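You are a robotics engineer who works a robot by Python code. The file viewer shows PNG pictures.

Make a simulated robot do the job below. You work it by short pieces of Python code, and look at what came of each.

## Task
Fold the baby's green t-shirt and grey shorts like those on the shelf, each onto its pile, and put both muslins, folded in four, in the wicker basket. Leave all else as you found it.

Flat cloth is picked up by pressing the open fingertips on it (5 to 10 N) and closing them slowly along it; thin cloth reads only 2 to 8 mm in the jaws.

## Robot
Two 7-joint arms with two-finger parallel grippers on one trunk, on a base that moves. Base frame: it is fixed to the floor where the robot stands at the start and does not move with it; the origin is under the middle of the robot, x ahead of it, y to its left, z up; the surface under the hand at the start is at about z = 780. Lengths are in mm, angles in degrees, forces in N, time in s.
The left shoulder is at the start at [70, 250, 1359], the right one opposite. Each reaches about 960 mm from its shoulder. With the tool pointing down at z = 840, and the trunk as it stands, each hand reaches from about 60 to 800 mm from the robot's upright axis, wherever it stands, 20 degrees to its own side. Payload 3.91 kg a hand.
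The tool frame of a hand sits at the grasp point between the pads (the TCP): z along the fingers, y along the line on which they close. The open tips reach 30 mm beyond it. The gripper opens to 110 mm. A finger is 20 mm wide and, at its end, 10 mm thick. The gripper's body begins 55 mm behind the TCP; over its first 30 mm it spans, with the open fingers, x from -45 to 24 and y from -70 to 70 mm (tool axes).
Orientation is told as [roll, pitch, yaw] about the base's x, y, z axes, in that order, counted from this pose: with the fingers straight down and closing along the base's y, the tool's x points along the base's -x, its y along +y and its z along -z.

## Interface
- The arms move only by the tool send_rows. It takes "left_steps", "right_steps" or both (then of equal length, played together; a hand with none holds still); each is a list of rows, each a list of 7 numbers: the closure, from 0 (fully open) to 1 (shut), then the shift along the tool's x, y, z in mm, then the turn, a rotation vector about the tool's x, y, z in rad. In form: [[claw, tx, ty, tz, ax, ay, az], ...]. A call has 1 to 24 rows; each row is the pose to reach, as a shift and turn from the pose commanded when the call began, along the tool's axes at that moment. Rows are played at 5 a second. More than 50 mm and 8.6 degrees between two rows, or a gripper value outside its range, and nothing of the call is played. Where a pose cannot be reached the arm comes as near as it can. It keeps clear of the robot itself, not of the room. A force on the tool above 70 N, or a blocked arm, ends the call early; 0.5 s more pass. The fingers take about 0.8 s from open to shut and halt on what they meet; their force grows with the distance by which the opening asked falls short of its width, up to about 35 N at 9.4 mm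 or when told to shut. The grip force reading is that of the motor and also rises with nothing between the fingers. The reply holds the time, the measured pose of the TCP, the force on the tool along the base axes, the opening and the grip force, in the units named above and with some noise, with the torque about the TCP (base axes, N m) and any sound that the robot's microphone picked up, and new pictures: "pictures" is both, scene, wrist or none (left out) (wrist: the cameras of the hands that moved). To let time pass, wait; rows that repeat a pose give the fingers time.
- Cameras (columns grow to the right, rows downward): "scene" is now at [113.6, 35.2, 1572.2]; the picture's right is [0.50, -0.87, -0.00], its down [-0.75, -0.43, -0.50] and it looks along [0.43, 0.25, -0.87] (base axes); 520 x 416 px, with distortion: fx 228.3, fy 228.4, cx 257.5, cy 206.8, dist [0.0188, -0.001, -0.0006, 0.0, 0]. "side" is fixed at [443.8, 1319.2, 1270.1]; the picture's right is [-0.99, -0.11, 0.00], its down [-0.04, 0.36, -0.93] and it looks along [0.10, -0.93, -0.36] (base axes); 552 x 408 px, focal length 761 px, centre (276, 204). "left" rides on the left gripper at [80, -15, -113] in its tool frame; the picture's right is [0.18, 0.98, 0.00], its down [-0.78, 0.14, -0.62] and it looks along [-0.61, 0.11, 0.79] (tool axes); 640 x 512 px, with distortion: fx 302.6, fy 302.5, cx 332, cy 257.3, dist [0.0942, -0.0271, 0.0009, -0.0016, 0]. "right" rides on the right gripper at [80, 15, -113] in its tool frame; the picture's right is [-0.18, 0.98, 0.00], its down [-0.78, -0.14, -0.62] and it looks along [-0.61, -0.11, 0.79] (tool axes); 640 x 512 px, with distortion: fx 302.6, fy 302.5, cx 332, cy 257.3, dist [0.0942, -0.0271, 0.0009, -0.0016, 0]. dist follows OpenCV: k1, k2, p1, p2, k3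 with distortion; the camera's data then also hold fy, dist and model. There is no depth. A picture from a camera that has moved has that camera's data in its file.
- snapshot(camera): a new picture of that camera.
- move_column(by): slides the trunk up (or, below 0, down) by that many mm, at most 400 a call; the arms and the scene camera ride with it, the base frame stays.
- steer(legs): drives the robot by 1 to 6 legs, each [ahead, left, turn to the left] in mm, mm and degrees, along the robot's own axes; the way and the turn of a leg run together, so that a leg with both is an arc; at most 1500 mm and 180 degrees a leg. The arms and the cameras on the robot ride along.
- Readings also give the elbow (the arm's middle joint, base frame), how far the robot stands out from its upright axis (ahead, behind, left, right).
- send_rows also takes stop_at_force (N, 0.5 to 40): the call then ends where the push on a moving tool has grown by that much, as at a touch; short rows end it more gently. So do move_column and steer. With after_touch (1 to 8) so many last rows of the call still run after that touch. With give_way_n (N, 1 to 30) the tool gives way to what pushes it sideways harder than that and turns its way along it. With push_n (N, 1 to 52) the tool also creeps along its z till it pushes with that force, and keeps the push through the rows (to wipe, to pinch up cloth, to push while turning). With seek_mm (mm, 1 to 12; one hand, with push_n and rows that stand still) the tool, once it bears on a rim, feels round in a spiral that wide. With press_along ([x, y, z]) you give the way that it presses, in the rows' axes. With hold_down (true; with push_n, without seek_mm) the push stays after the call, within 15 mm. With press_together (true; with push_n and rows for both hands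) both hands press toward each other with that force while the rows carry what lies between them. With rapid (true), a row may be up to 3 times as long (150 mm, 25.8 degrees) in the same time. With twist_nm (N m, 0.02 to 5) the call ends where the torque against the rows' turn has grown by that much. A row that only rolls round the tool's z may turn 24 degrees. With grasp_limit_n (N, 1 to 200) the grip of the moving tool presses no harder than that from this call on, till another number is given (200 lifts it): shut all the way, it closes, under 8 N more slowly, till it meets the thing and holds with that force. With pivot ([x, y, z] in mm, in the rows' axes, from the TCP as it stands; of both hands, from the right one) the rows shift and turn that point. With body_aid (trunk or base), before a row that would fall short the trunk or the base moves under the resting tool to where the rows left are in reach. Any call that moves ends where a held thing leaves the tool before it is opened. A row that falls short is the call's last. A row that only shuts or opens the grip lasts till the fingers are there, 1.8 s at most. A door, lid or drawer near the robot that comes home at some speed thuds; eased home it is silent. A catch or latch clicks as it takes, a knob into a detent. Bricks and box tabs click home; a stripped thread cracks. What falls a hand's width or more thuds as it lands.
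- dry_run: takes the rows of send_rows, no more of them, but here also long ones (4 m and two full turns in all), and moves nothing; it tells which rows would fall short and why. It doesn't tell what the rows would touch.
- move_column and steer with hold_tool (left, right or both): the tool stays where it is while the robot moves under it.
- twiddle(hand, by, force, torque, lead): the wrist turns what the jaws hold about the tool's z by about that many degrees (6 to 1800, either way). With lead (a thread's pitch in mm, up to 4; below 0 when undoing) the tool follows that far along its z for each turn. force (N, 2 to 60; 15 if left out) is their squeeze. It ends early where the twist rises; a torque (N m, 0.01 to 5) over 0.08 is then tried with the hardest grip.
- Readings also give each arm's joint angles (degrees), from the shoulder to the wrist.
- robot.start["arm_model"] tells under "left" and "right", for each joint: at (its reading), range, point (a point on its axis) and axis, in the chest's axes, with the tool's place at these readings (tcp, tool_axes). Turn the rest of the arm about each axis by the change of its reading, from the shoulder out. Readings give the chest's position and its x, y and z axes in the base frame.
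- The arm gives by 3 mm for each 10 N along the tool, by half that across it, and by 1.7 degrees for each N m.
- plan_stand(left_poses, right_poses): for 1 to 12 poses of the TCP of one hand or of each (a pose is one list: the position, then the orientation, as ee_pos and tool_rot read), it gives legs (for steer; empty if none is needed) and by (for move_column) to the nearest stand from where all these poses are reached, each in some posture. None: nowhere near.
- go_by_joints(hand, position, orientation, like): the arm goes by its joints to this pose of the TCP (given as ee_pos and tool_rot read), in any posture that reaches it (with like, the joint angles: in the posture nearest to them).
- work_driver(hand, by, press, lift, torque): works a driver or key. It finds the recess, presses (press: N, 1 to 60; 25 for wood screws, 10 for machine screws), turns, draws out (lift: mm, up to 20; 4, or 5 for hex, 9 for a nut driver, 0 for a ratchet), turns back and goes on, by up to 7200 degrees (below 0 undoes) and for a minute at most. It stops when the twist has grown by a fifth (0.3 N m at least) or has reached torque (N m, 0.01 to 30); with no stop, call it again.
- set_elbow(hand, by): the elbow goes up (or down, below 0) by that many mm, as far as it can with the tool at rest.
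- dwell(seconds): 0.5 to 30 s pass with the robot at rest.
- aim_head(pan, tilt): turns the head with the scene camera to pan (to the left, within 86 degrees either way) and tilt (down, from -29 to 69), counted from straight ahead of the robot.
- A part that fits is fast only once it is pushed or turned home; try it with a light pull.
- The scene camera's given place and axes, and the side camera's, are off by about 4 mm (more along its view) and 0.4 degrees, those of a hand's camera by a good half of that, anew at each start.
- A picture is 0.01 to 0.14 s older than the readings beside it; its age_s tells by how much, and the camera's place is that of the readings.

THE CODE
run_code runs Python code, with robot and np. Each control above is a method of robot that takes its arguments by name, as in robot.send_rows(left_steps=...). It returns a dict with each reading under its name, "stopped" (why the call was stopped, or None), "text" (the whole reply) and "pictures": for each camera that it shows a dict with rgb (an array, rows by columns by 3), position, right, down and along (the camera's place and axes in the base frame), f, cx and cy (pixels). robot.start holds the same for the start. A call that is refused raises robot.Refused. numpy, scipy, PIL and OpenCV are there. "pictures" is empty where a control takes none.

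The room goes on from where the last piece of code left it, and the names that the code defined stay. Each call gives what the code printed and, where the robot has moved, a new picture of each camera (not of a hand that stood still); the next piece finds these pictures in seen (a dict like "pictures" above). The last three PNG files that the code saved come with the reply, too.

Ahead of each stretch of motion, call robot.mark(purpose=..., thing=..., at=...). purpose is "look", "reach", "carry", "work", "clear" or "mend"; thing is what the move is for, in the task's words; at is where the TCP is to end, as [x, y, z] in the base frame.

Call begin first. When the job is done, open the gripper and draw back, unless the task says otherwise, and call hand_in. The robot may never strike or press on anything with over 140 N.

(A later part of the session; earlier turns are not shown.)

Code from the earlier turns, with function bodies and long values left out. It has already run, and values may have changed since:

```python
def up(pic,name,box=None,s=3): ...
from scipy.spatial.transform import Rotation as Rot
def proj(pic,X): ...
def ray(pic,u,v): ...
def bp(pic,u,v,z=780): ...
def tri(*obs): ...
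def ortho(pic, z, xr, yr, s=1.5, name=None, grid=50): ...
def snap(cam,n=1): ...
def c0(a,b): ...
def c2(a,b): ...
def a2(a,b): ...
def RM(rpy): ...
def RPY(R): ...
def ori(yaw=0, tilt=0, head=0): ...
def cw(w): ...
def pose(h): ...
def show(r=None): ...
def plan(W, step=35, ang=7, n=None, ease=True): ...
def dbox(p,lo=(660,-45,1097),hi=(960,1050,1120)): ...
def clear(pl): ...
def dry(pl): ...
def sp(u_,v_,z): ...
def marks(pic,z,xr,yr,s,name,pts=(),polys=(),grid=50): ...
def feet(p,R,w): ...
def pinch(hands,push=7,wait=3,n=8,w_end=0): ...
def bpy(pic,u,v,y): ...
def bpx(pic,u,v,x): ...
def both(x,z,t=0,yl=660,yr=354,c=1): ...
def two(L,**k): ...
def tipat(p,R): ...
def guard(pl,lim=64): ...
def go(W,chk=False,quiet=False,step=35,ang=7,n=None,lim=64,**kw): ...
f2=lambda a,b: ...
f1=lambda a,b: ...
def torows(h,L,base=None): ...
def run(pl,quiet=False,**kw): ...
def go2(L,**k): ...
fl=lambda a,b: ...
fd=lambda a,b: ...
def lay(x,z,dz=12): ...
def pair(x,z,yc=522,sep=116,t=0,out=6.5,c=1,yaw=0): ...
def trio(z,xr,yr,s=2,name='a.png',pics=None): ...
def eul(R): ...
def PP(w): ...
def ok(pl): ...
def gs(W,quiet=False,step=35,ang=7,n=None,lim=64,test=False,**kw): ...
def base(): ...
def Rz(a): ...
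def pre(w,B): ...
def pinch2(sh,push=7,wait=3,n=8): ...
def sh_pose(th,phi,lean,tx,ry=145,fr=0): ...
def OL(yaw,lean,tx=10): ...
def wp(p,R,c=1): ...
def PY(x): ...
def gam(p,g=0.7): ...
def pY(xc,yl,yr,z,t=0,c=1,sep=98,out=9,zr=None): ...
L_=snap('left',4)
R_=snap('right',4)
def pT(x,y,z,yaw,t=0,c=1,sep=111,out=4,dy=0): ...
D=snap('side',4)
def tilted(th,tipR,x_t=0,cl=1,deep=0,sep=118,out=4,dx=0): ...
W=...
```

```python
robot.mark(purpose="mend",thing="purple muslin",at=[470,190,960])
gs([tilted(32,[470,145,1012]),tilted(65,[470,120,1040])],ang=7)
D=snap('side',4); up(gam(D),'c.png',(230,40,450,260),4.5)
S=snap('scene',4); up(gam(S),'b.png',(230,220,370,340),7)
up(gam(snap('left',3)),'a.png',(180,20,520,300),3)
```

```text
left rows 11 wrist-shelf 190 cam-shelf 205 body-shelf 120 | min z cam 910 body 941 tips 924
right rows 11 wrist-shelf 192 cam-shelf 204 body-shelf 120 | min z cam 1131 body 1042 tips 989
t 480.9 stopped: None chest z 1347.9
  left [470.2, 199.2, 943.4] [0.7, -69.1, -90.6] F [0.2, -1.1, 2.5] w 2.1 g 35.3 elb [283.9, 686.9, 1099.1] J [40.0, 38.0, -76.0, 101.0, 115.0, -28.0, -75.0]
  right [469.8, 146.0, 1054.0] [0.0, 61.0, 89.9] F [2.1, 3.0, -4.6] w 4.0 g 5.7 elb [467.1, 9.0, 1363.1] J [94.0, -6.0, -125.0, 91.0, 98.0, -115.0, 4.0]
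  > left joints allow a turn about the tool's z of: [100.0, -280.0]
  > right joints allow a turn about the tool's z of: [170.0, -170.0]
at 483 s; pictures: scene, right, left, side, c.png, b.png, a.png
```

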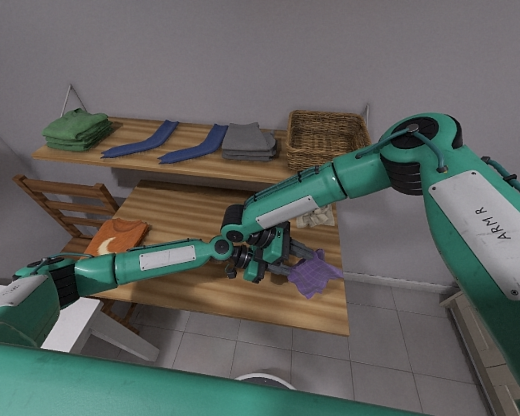

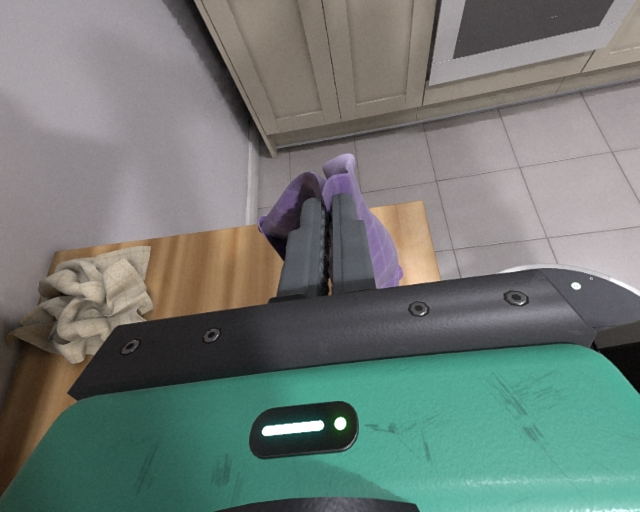

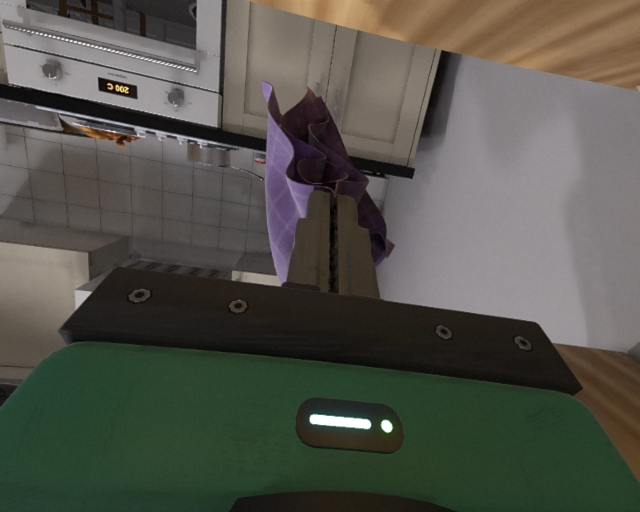

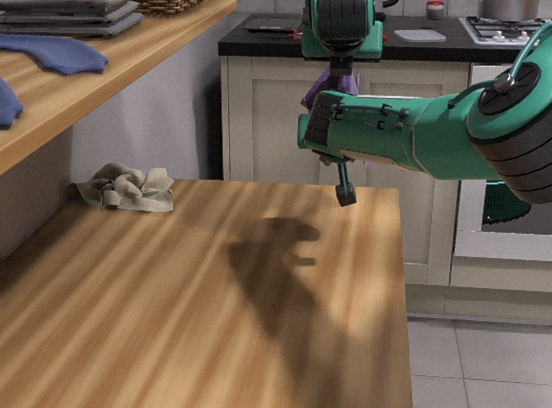

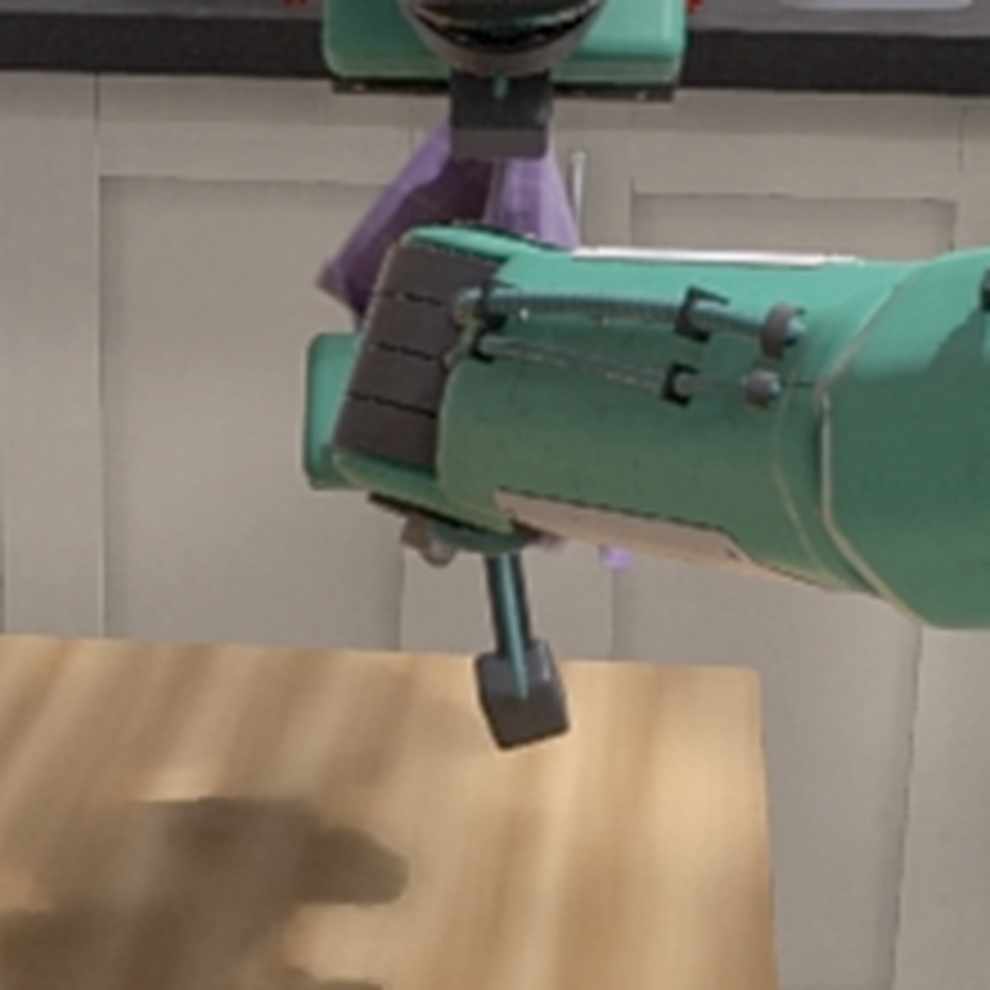

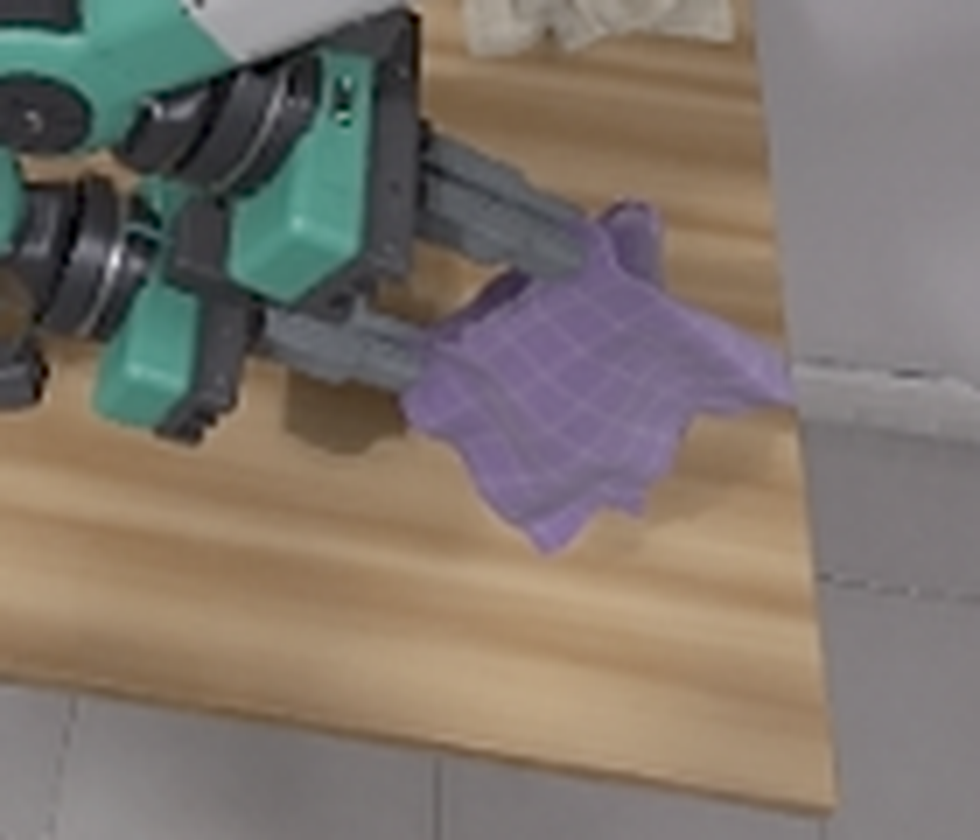

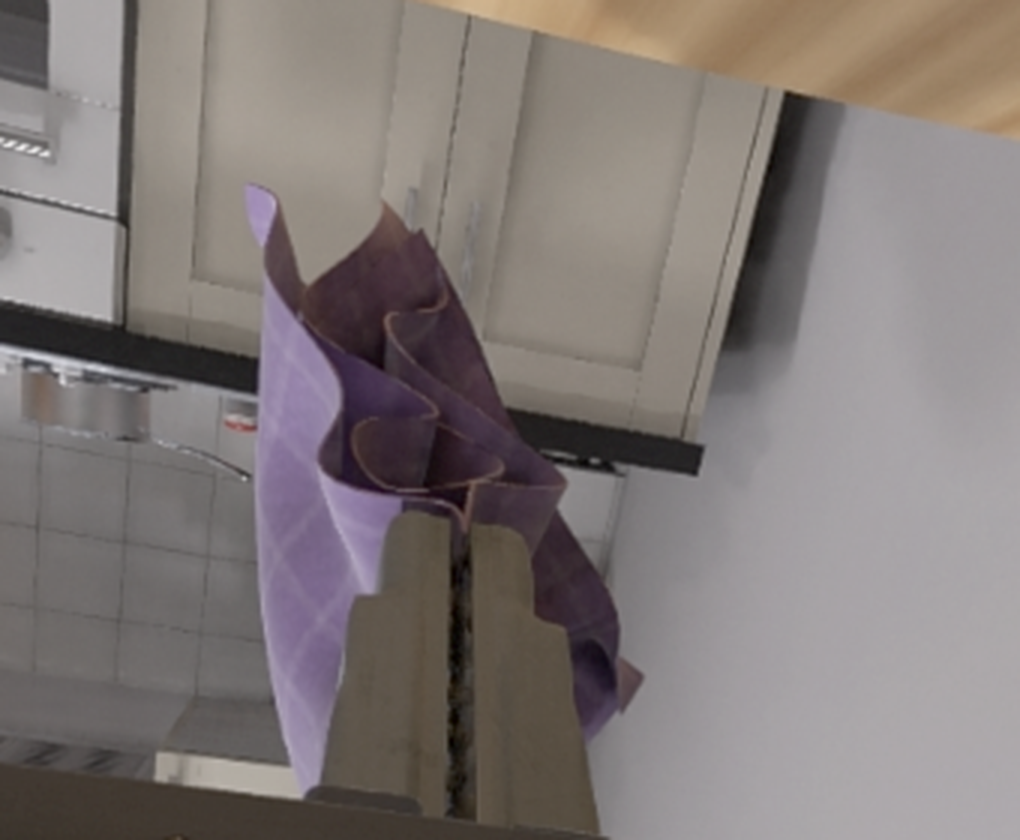

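```python
a,b=tilted(65,[470,120,1040],cl=cw(40),deep=0); a2,_=tilted(65,[470,120,1040],cl=cw(40),deep=10)
gs({'left':[a,a2]},n=5)
S=snap('scene',4); up(gam(S),'b.png',(230,220,370,340),7)
up(gam(snap('left',3)),'a.png',(180,20,520,300),3)
```

```text
left rows 5 wrist-shelf 208 cam-shelf 278 body-shelf 138 | min z cam 906 body 938 tips 920
t 484.1 stopped: None chest z 1347.9
  left [470.3, 189.0, 939.7] [-0.2, -68.7, -89.9] F [0.4, -0.2, 0.0] w 39.7 g 0.1 elb [288.9, 679.0, 1097.0] J [40.0, 37.0, -77.0, 100.0, 113.0, -28.0, -73.0]
  right [469.2, 146.5, 1054.2] [0.0, 61.0, 90.0] F [2.1, 1.8, -1.9] w 4.0 g 5.4 elb [467.0, 8.9, 1362.1] J [94.0, -6.0, -125.0, 91.0, 98.0, -115.0, 4.0]
  > left joints allow a turn about the tool's z of: [100.0, -280.0]
at 485 s; pictures: scene, left, side, b.png, a.png
```

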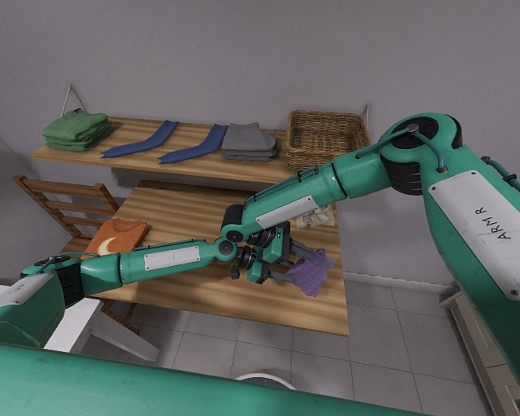

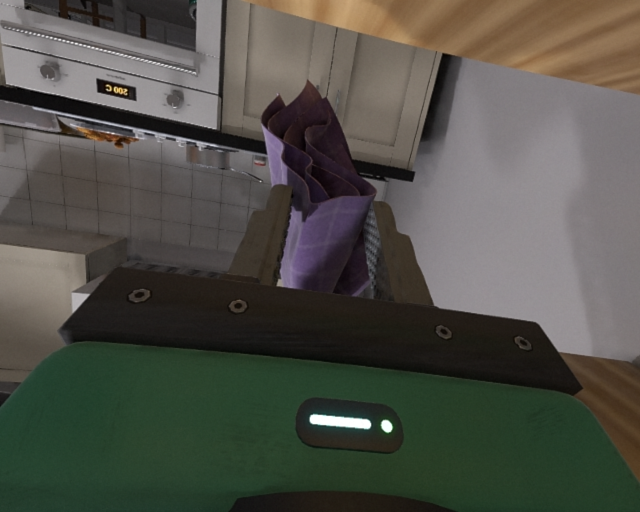

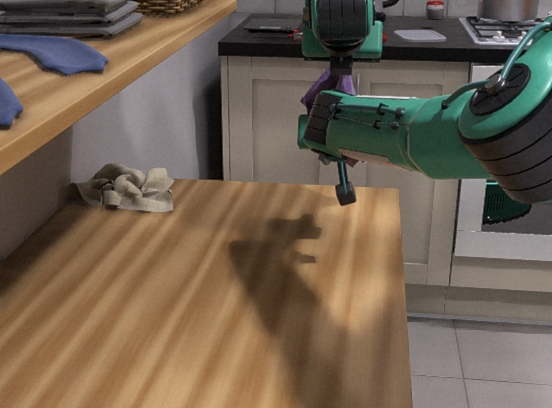

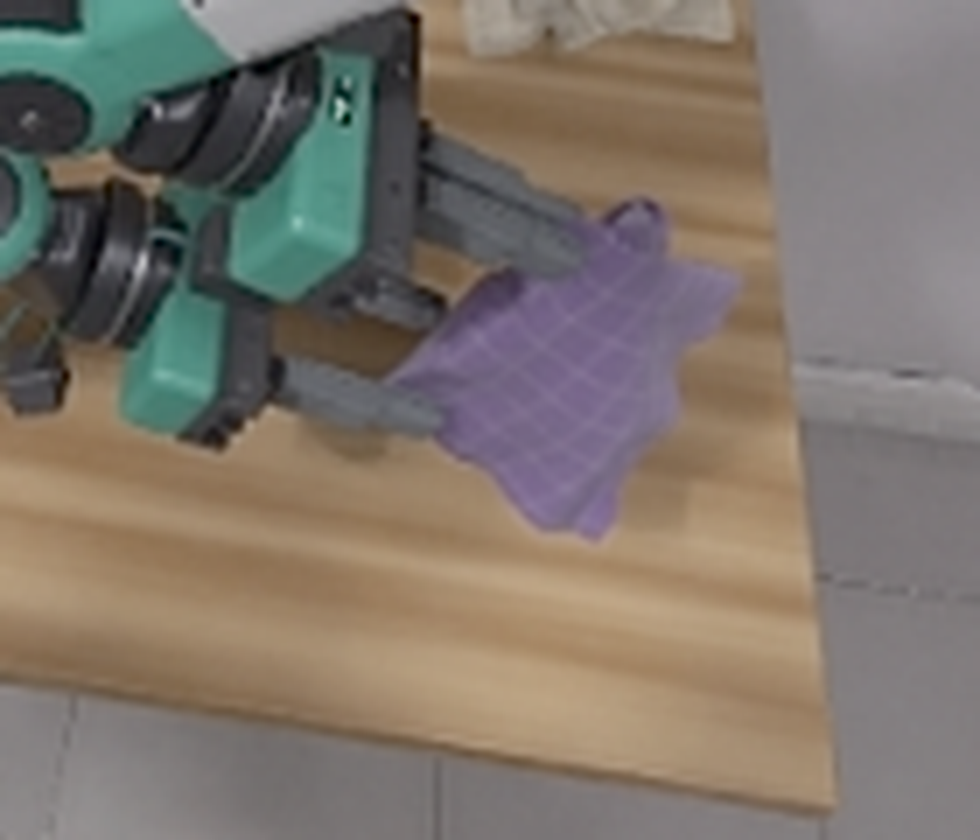

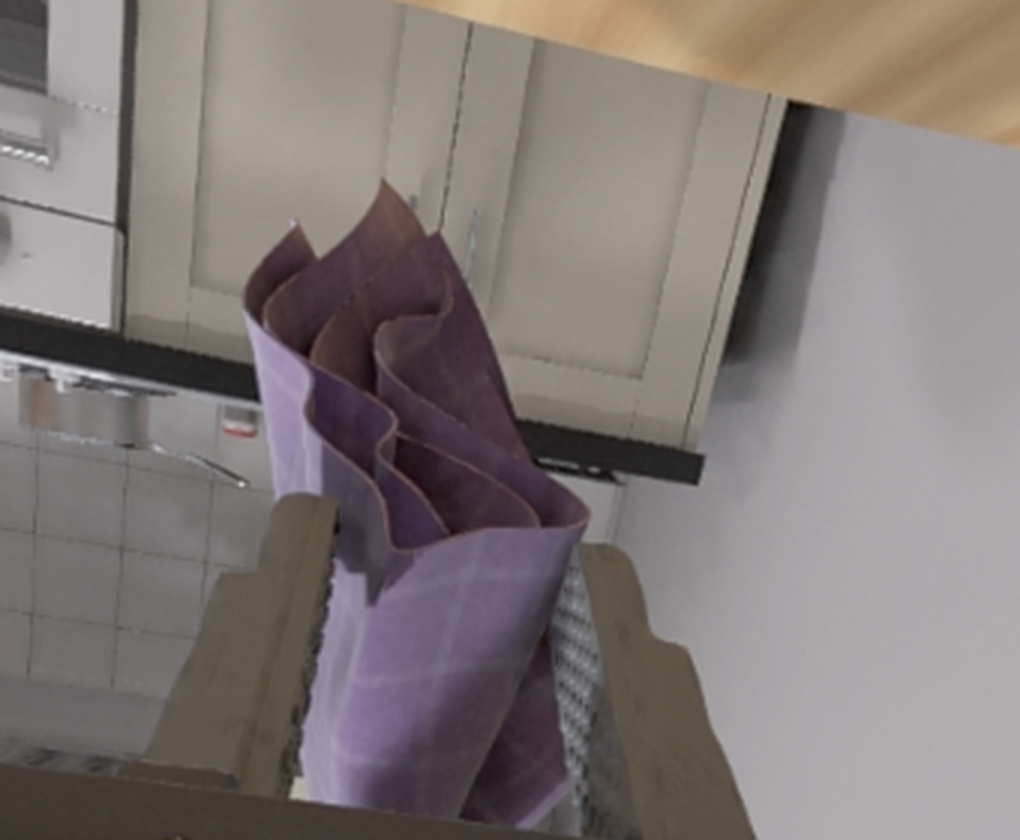

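```python
a,_=tilted(65,[470,120,1040],cl=cw(36),deep=17); a2,_=tilted(65,[470,120,1040],cl=cw(12),deep=16); a3,_=tilted(65,[470,120,1040],cl=1,deep=15)
gs({'left':[a,a2,a3,a3]},n=8)
up(gam(snap('left',3)),'a.png',(180,20,520,300),3)
gs([tilted(32,[475,115,1050],deep=8,sep=116),tilted(0,[490,100,1080],deep=4,sep=116)],ang=7)
D=snap('side',4); up(gam(D),'c.png',(230,0,450,200),5)
S=snap('scene',4); up(gam(S),'b.png',(230,200,370,320),7)
```

```text
left rows 8 wrist-shelf 210 cam-shelf 281 body-shelf 140 | min z cam 904 body 935 tips 918
t 487.5 stopped: None chest z 1347.9
  left [470.2, 183.8, 938.9] [0.2, -69.1, -90.3] F [0.5, -0.8, 0.6] w 8.6 g 32.3 elb [289.1, 674.9, 1093.0] J [40.0, 36.0, -77.0, 99.0, 113.0, -28.0, -74.0]
  right [469.1, 146.9, 1054.1] [0.0, 60.9, 89.9] F [2.1, 2.4, -2.7] w 4.0 g 4.9 elb [467.0, 8.9, 1362.1] J [94.0, -6.0, -125.0, 91.0, 98.0, -115.0, 4.0]
  > left joints allow a turn about the tool's z of: [100.0, -280.0]
left rows 11 wrist-shelf 187 cam-shelf 194 body-shelf 105 | min z cam 917 body 944 tips 923
right rows 11 wrist-shelf 194 cam-shelf 209 body-shelf 109 | min z cam 1184 body 1047 tips 1031
t 490.5 stopped: None chest z 1351.0
  left [490.5, 216.3, 1105.2] [-0.4, -3.6, -89.7] F [0.1, -2.1, -0.5] w 8.8 g 32.6 elb [448.2, 593.1, 1352.9] J [91.0, 23.0, -99.0, 110.0, 88.0, -78.0, -3.0]
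  right [490.1, 96.4, 1109.6] [-0.1, -3.9, 89.9] F [0.8, 2.6, 0.3] w 4.0 g 5.1 elb [401.9, -266.8, 1386.0] J [97.0, 36.0, -106.0, 117.0, 90.0, -73.0, -10.0]
  > left joints allow a turn about the tool's z of: [160.0, -170.0]
  > right joints allow a turn about the tool's z of: [150.0, -160.0]
at 491 s; pictures: scene, right, left, side, a.png, c.png, b.png
```

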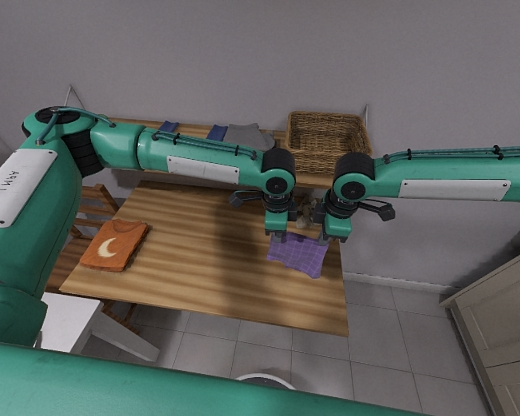

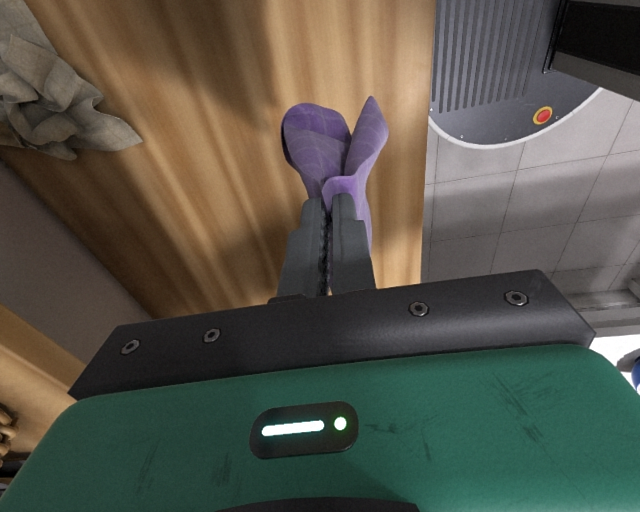

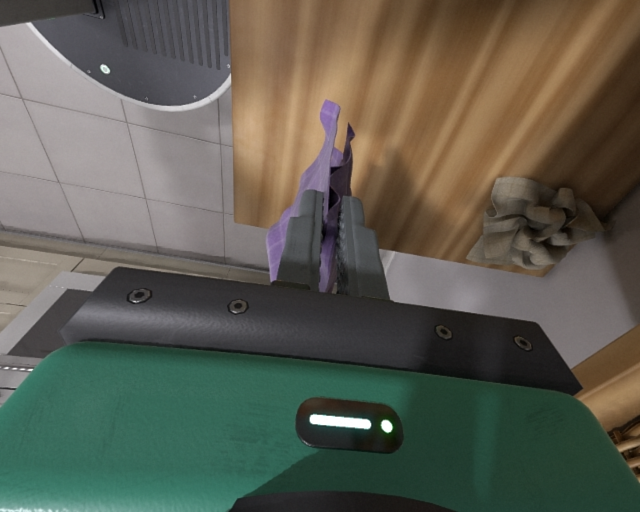

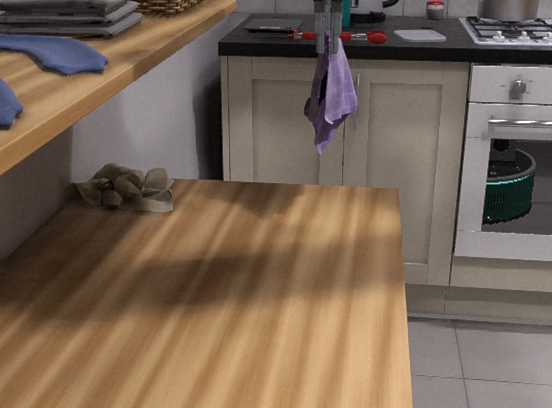

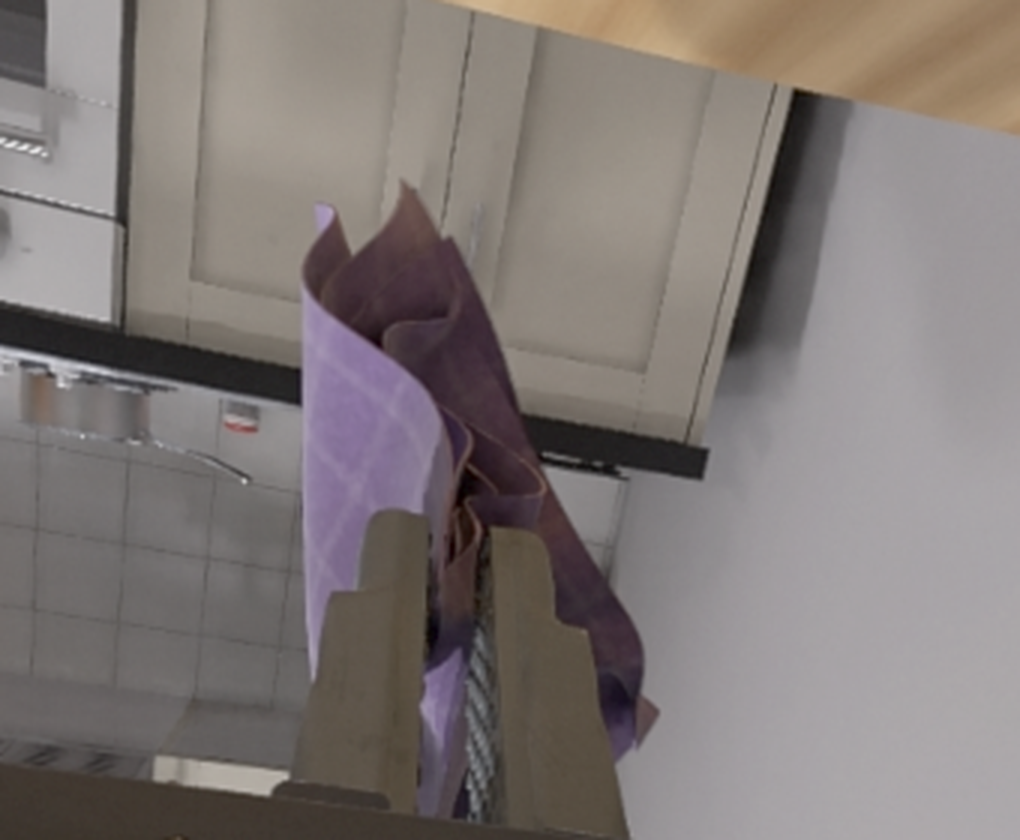

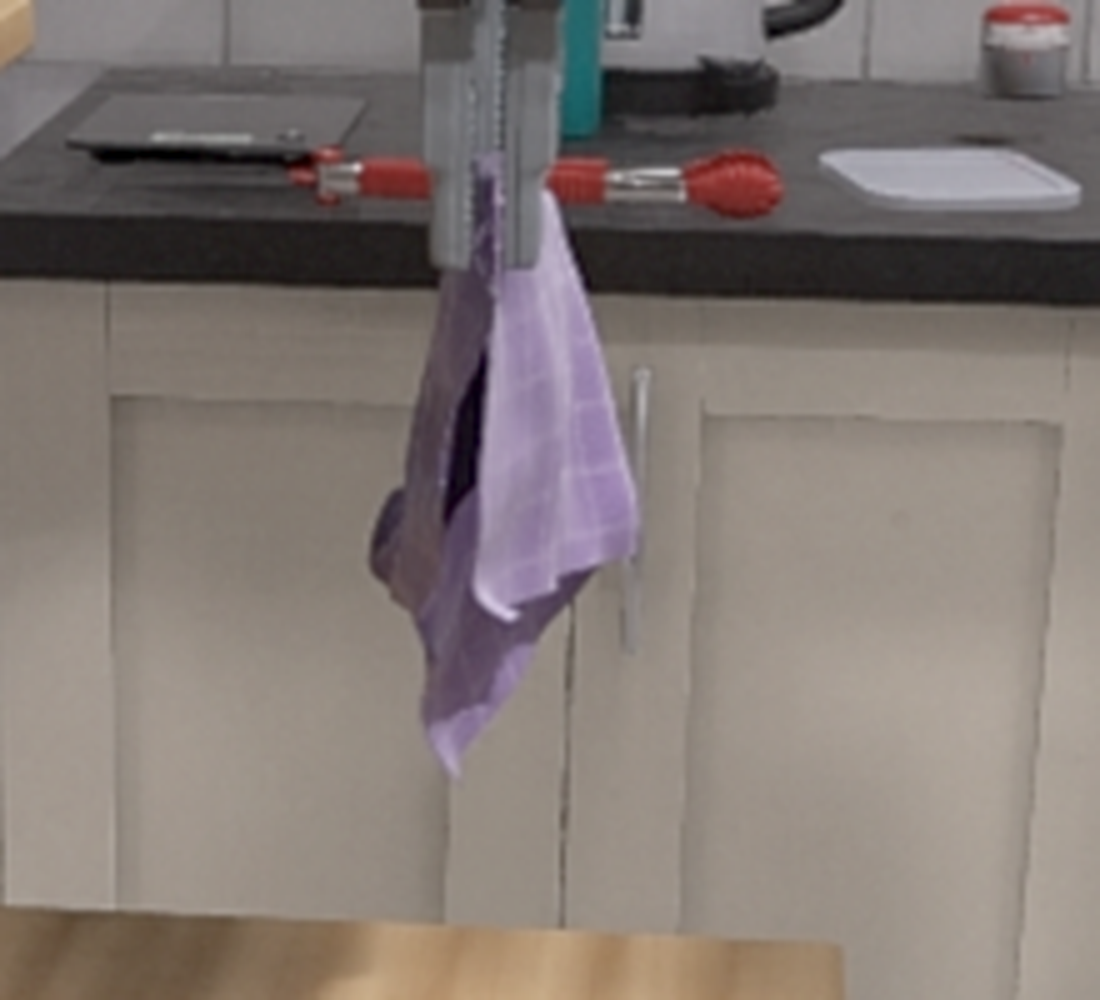

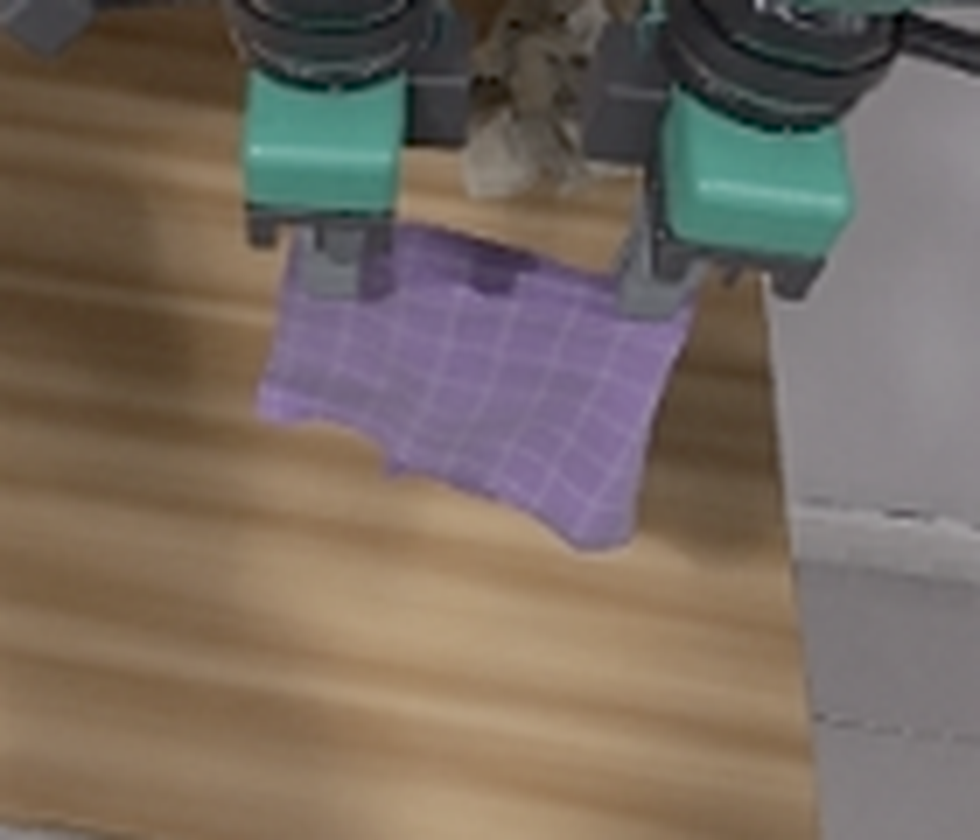

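```python
robot.mark(purpose="mend",thing="purple muslin",at=[560,370,1020])
pL,RL=pose('left'); pR,RR=pose('right')
gs({'left':[(pL+[0,2,0],RL,cw(36)),(pL+[-5,45,45],RL,cw(44))]},step=25,quiet=True)
Sv=np.array([1,-1,0])/2**.5; Dv=np.array([1,1,0])/2**.5
def diag(p,lean,beta,c=1,yaw=-45):
    # hand holding the centre corner: lean in the sheet's plane toward the first-fold side, beta = trailing rotation
    S_=Rz(yaw)@[1,0,0]; D_=Rz(yaw)@[0,1,0]
    R=ori(yaw,lean,yaw+180)
    R=Rot.from_rotvec(S_*np.radians(beta)).as_matrix()@R
    return wp(p,R,c)
print(diag([0,0,0],35,30)[1][:,2].round(2))
Wl=[wp([400,470,1090],ori(-90,15,0),cw(50)),wp([330,560,1030],ori(-90,25,-10),cw(50)),wp([310,590,1000],ori(-90,30,-20),cw(50))]
Wr=[wp([490,130,1060],ori(45,12,-135)),wp([505,230,1030],ori(-5,25,175)),diag([530,340,1005],38,0)]
gs({'left':Wl,'right':Wr},step=30,ang=7)
D=snap('side',4); up(gam(D),'c.png',(170,60,430,300),4)
S=snap('scene',4); up(gam(S),'b.png',(170,190,330,330),6)
up(gam(snap('right',3)),'a.png',(160,20,500,300),3)
```

```text
left rows 5 wrist-shelf 243 cam-shelf 206 body-shelf 106 | min z cam 1213 body 1158 tips 1075
[-0.12  0.7  -0.71]
left rows 22 wrist-shelf 286 cam-shelf 241 body-shelf 140 | min z cam 1103 body 1037 tips 982
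right rows 22 wrist-shelf 68 cam-shelf 112 body-shelf 0 | min z cam 1167 body 1044 tips 999
Traceback (most recent call last):
  File "code131", line 14, in <module>
    gs({'left':Wl,'right':Wr},step=30,ang=7)
    ~~^^^^^^^^^^^^^^^^^^^^^^^^^^^^^^^^^^^^^^
  File "code80", line 11, in gs
    pl=plan(W,step=step,ang=ang,n=n); clear(pl); guard(pl,lim)
                                                 ~~~~~^^^^^^^^
  File "code33", line 9, in guard
    assert w>=lim and cm>35 and b>12,(h,w,cm,b)
           ^^^^^^^^^^^^^^^^^^^^^^^^^
AssertionError: ('right', np.float64(67.65762402494828), np.float64(112.02450935840858), np.float64(0.0))
at 494 s; pictures: scene, left, side
```

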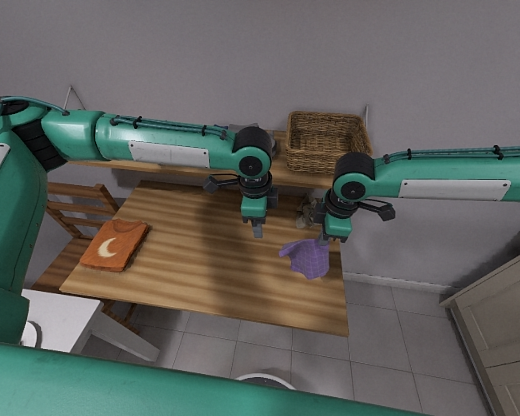

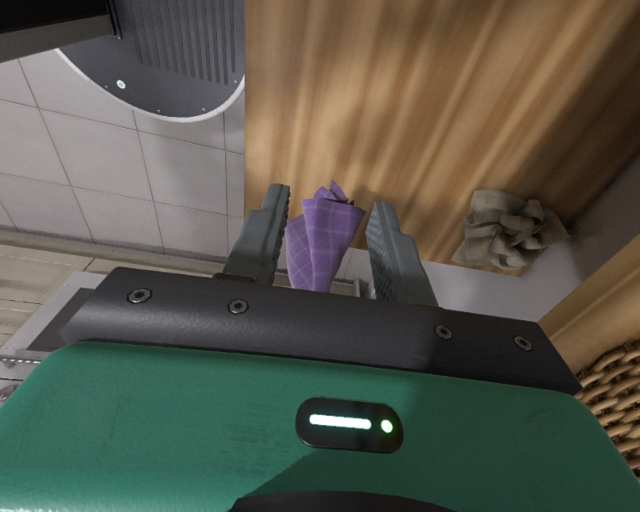

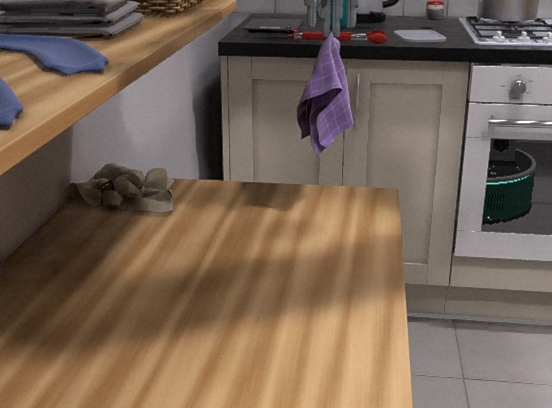

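```python
Wl=[wp([400,470,1090],ori(-90,15,0),cw(50)),wp([330,560,1030],ori(-90,25,-10),cw(50)),wp([300,600,1000],ori(-90,30,-20),cw(50))]
Wr=[diag([485,130,1060],10,8,yaw=45),diag([505,240,1025],25,20,yaw=-5),diag([548,358,1000],36,34)]
gs({'left':Wl,'right':Wr},step=30,ang=7)
D=snap('side',4); up(gam(D),'c.png',(170,60,430,300),4)
S=snap('scene',4); up(gam(S),'b.png',(170,190,330,330),6)
up(gam(snap('right',3)),'a.png',(160,20,500,300),3)
```

```text
left rows 22 wrist-shelf 286 cam-shelf 241 body-shelf 140 | min z cam 1103 body 1037 tips 982
right rows 22 wrist-shelf 94 cam-shelf 156 body-shelf 20 | min z cam 1143 body 996 tips 990
left hand would fall short: row 9, 10, 11, 12, 13, 14, 15, 16, 17, 18, 19, 20, 21, 22 (row 9: joint 4 at its end (1 is at the shoulder); short by 17.0 mm and 1.0 degrees; the last pose is in reach with the trunk moved by 50.0 mm; with body_aid the robot looks for a place from which the rows are in reach)
Traceback (most recent call last):
  File "code132", line 3, in <module>
    gs({'left':Wl,'right':Wr},step=30,ang=7)
    ~~^^^^^^^^^^^^^^^^^^^^^^^^^^^^^^^^^^^^^^
  File "code80", line 12, in gs
    assert ok(pl),'not in reach'
           ~~^^^^
AssertionError: not in reach
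at 495 s; pictures: scene, side
```

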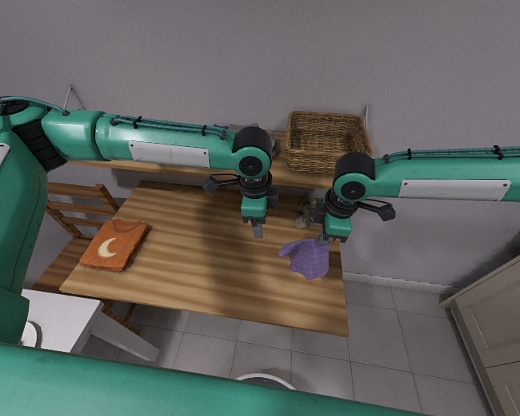

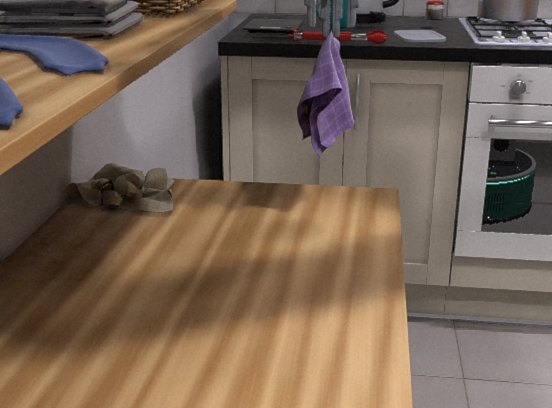

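```python
Wl=[wp([460,400,1060],ori(-90,6,0),cw(50)),wp([430,510,970],ori(-90,16,-10),cw(50)),wp([395,560,890],ori(-90,28,-20),cw(50))]
Wr=[diag([485,130,1060],10,8,yaw=45),diag([500,240,1025],25,20,yaw=-5),diag([540,350,1000],36,34)]
gs({'left':Wl,'right':Wr},step=30,ang=7)
D=snap('side',4); up(gam(D),'c.png',(170,60,430,300),4)
S=snap('scene',4); up(gam(S),'b.png',(170,190,330,330),6)
up(gam(snap('right',3)),'a.png',(160,20,500,300),3)
```

```text
left rows 21 wrist-shelf 274 cam-shelf 235 body-shelf 134 | min z cam 997 body 930 tips 873
right rows 21 wrist-shelf 101 cam-shelf 164 body-shelf 28 | min z cam 1143 body 996 tips 990
t 500.2 stopped: None chest z 1350.1
  left [383.4, 564.5, 914.8] [26.6, -9.5, -92.2] F [0.8, -0.2, 0.3] w 48.7 g 0.1 elb [143.1, 847.1, 1307.2] J [64.0, 81.0, -116.0, 128.0, 18.0, -37.0, -6.0]
  right [542.5, 329.3, 1021.1] [40.2, 29.2, -22.5] F [-0.7, -0.4, -0.6] w 3.8 g 4.8 elb [448.1, -148.1, 1265.1] J [78.0, 18.0, -104.0, 90.0, 112.0, -31.0, 86.0]
  > left joints allow a turn about the tool's z of: [180.0, -180.0]
  > right joints allow a turn about the tool's z of: [120.0, -260.0]
at 502 s; pictures: scene, right, left, side, c.png, b.png, a.png
```

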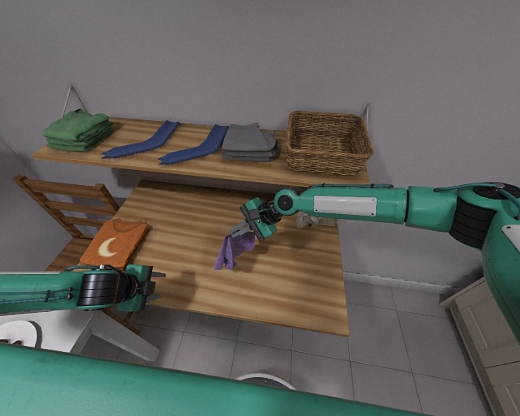

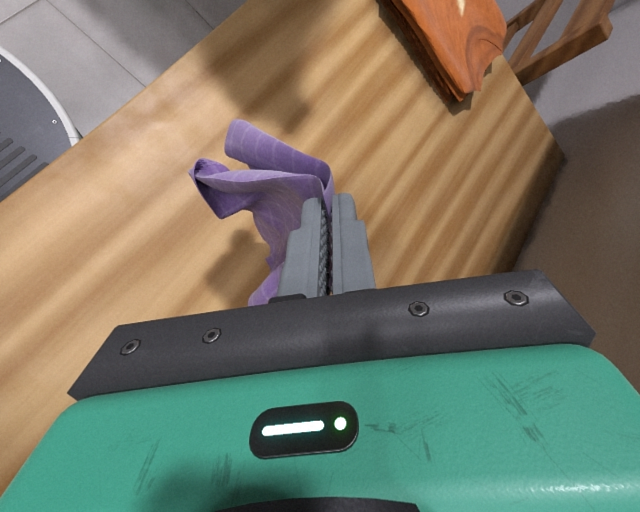

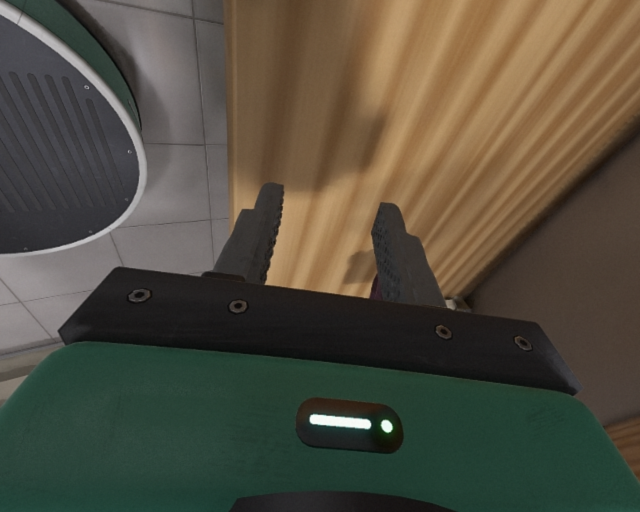

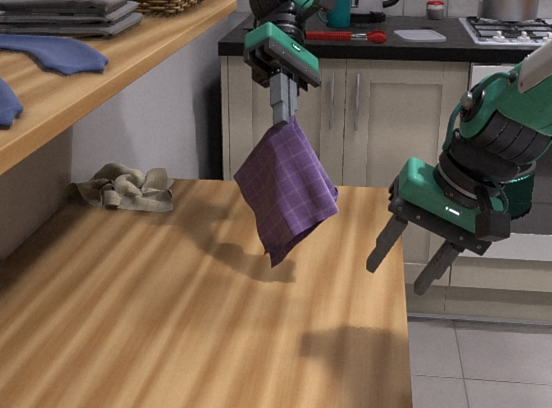

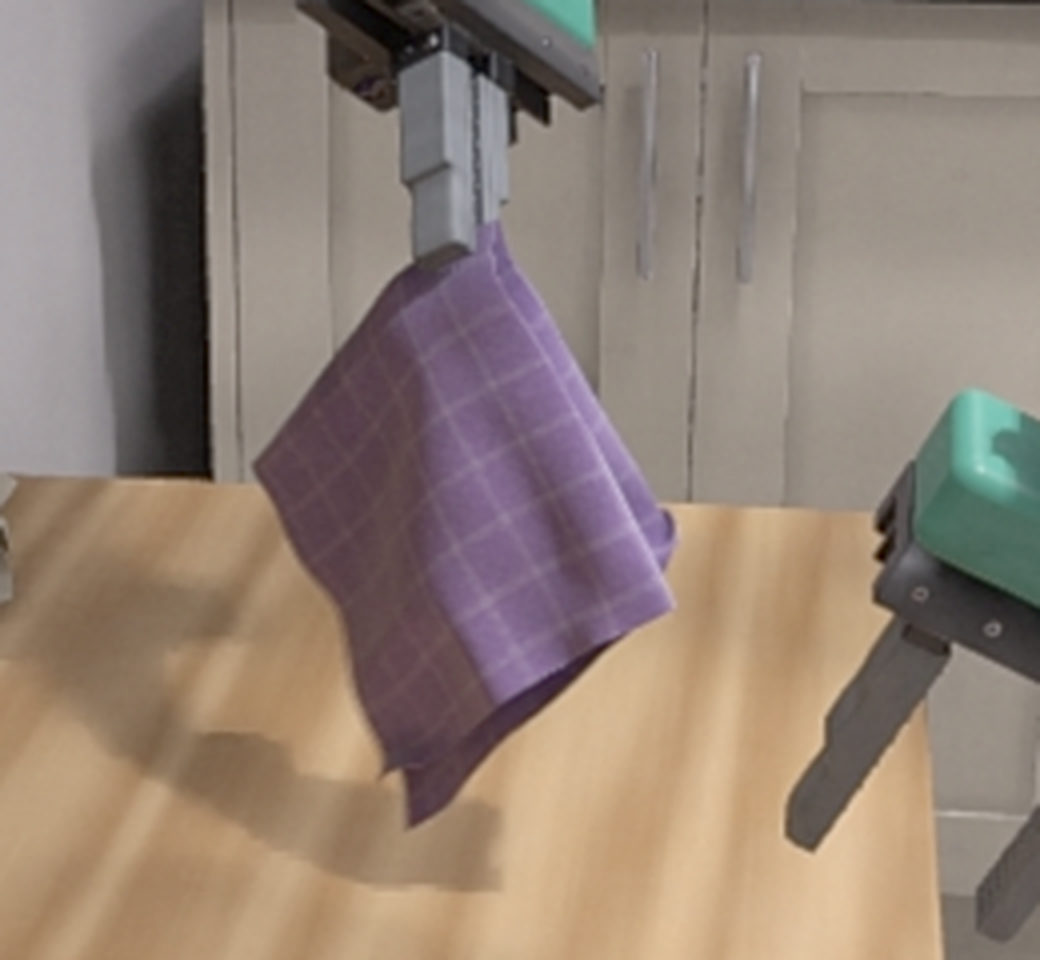

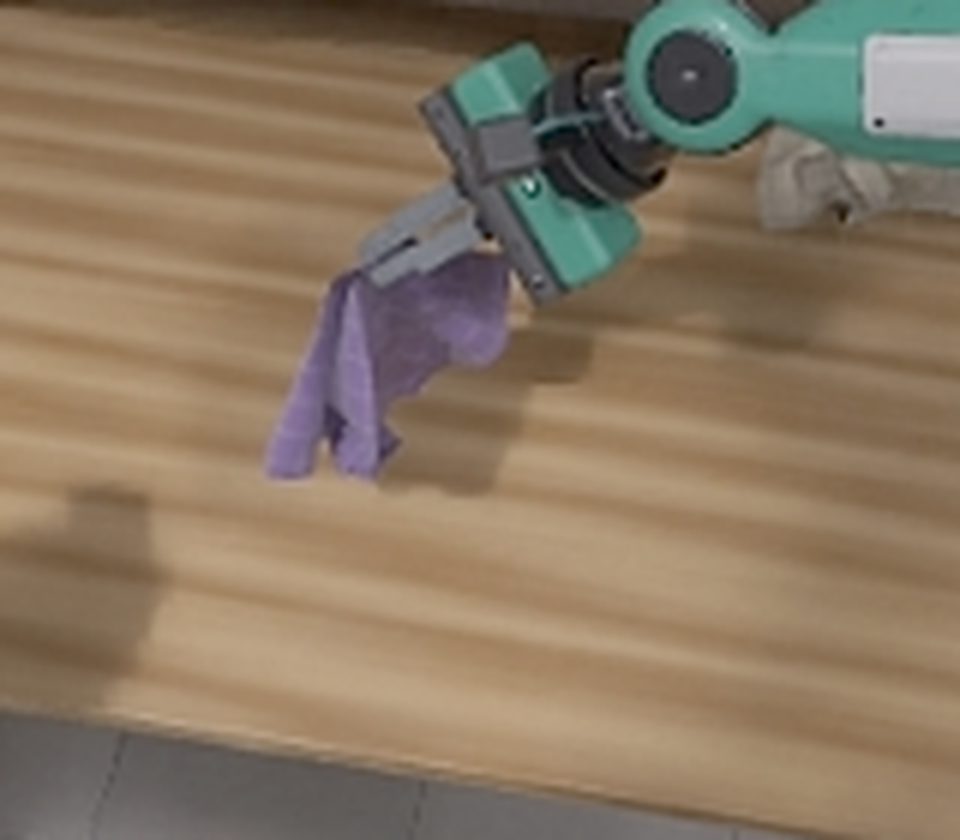

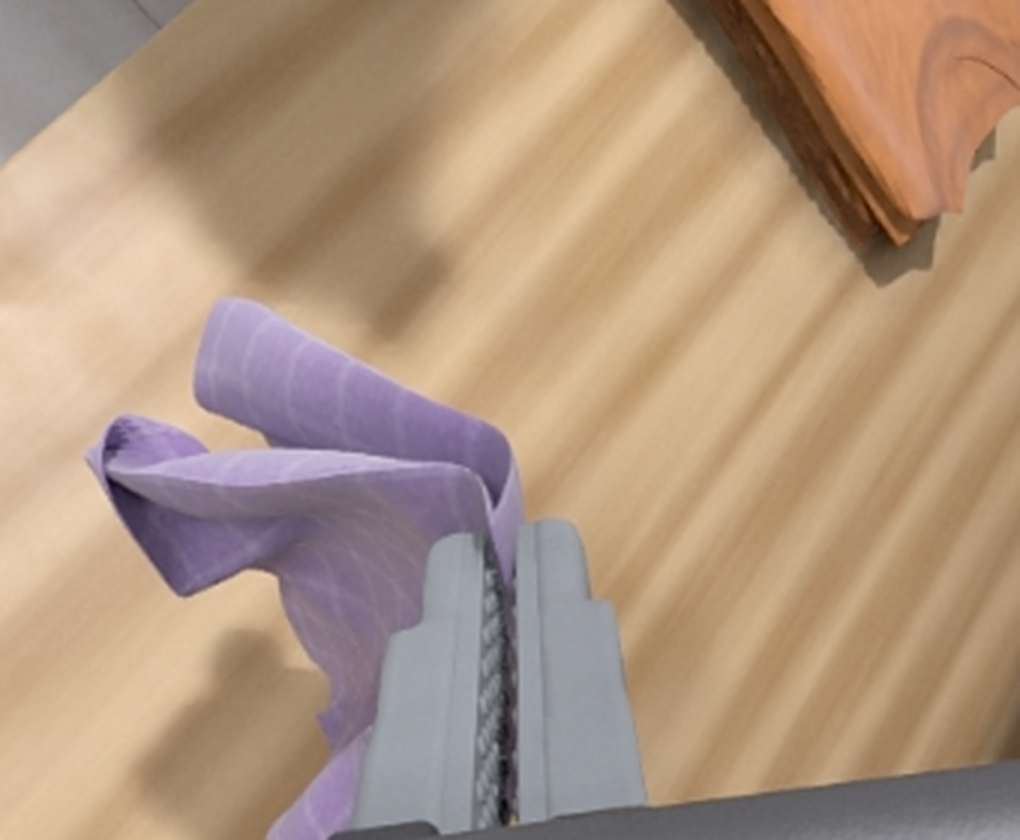

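```python
robot.mark(purpose="work",thing="purple muslin",at=[385,170,825])
Wr=[diag([532,342,962],36,34),diag([490,300,895],36,36),diag([440,250,835],36,38),diag([385,195,806],36,40)]
gs({'right':Wr},step=20)
S,L_,R_=trio(786,(320,620),(100,420),s=1.9)
D=snap('side',4); up(gam(D),'c.png',(230,160,450,300),5)
```

```text
right rows 17 wrist-shelf 102 cam-shelf 164 body-shelf 30 | min z cam 940 body 793 tips 795
t 505.4 stopped: None chest z 1350.5
  left [383.4, 564.4, 914.7] [26.5, -9.5, -92.2] F [0.6, -0.2, 0.6] w 48.7 g 0.1 elb [143.1, 847.0, 1308.1] J [64.0, 81.0, -116.0, 128.0, 18.0, -37.0, -6.0]
  right [386.0, 171.1, 824.6] [45.6, 26.9, -20.4] F [-0.6, -0.5, -0.9] w 3.8 g 4.7 elb [326.1, -279.0, 1150.1] J [53.0, 38.0, -110.0, 101.0, 101.0, -13.0, 64.0]
  > right joints allow a turn about the tool's z of: [160.0, -230.0]
at 505 s; pictures: scene, right, side, a.png, c.png
```

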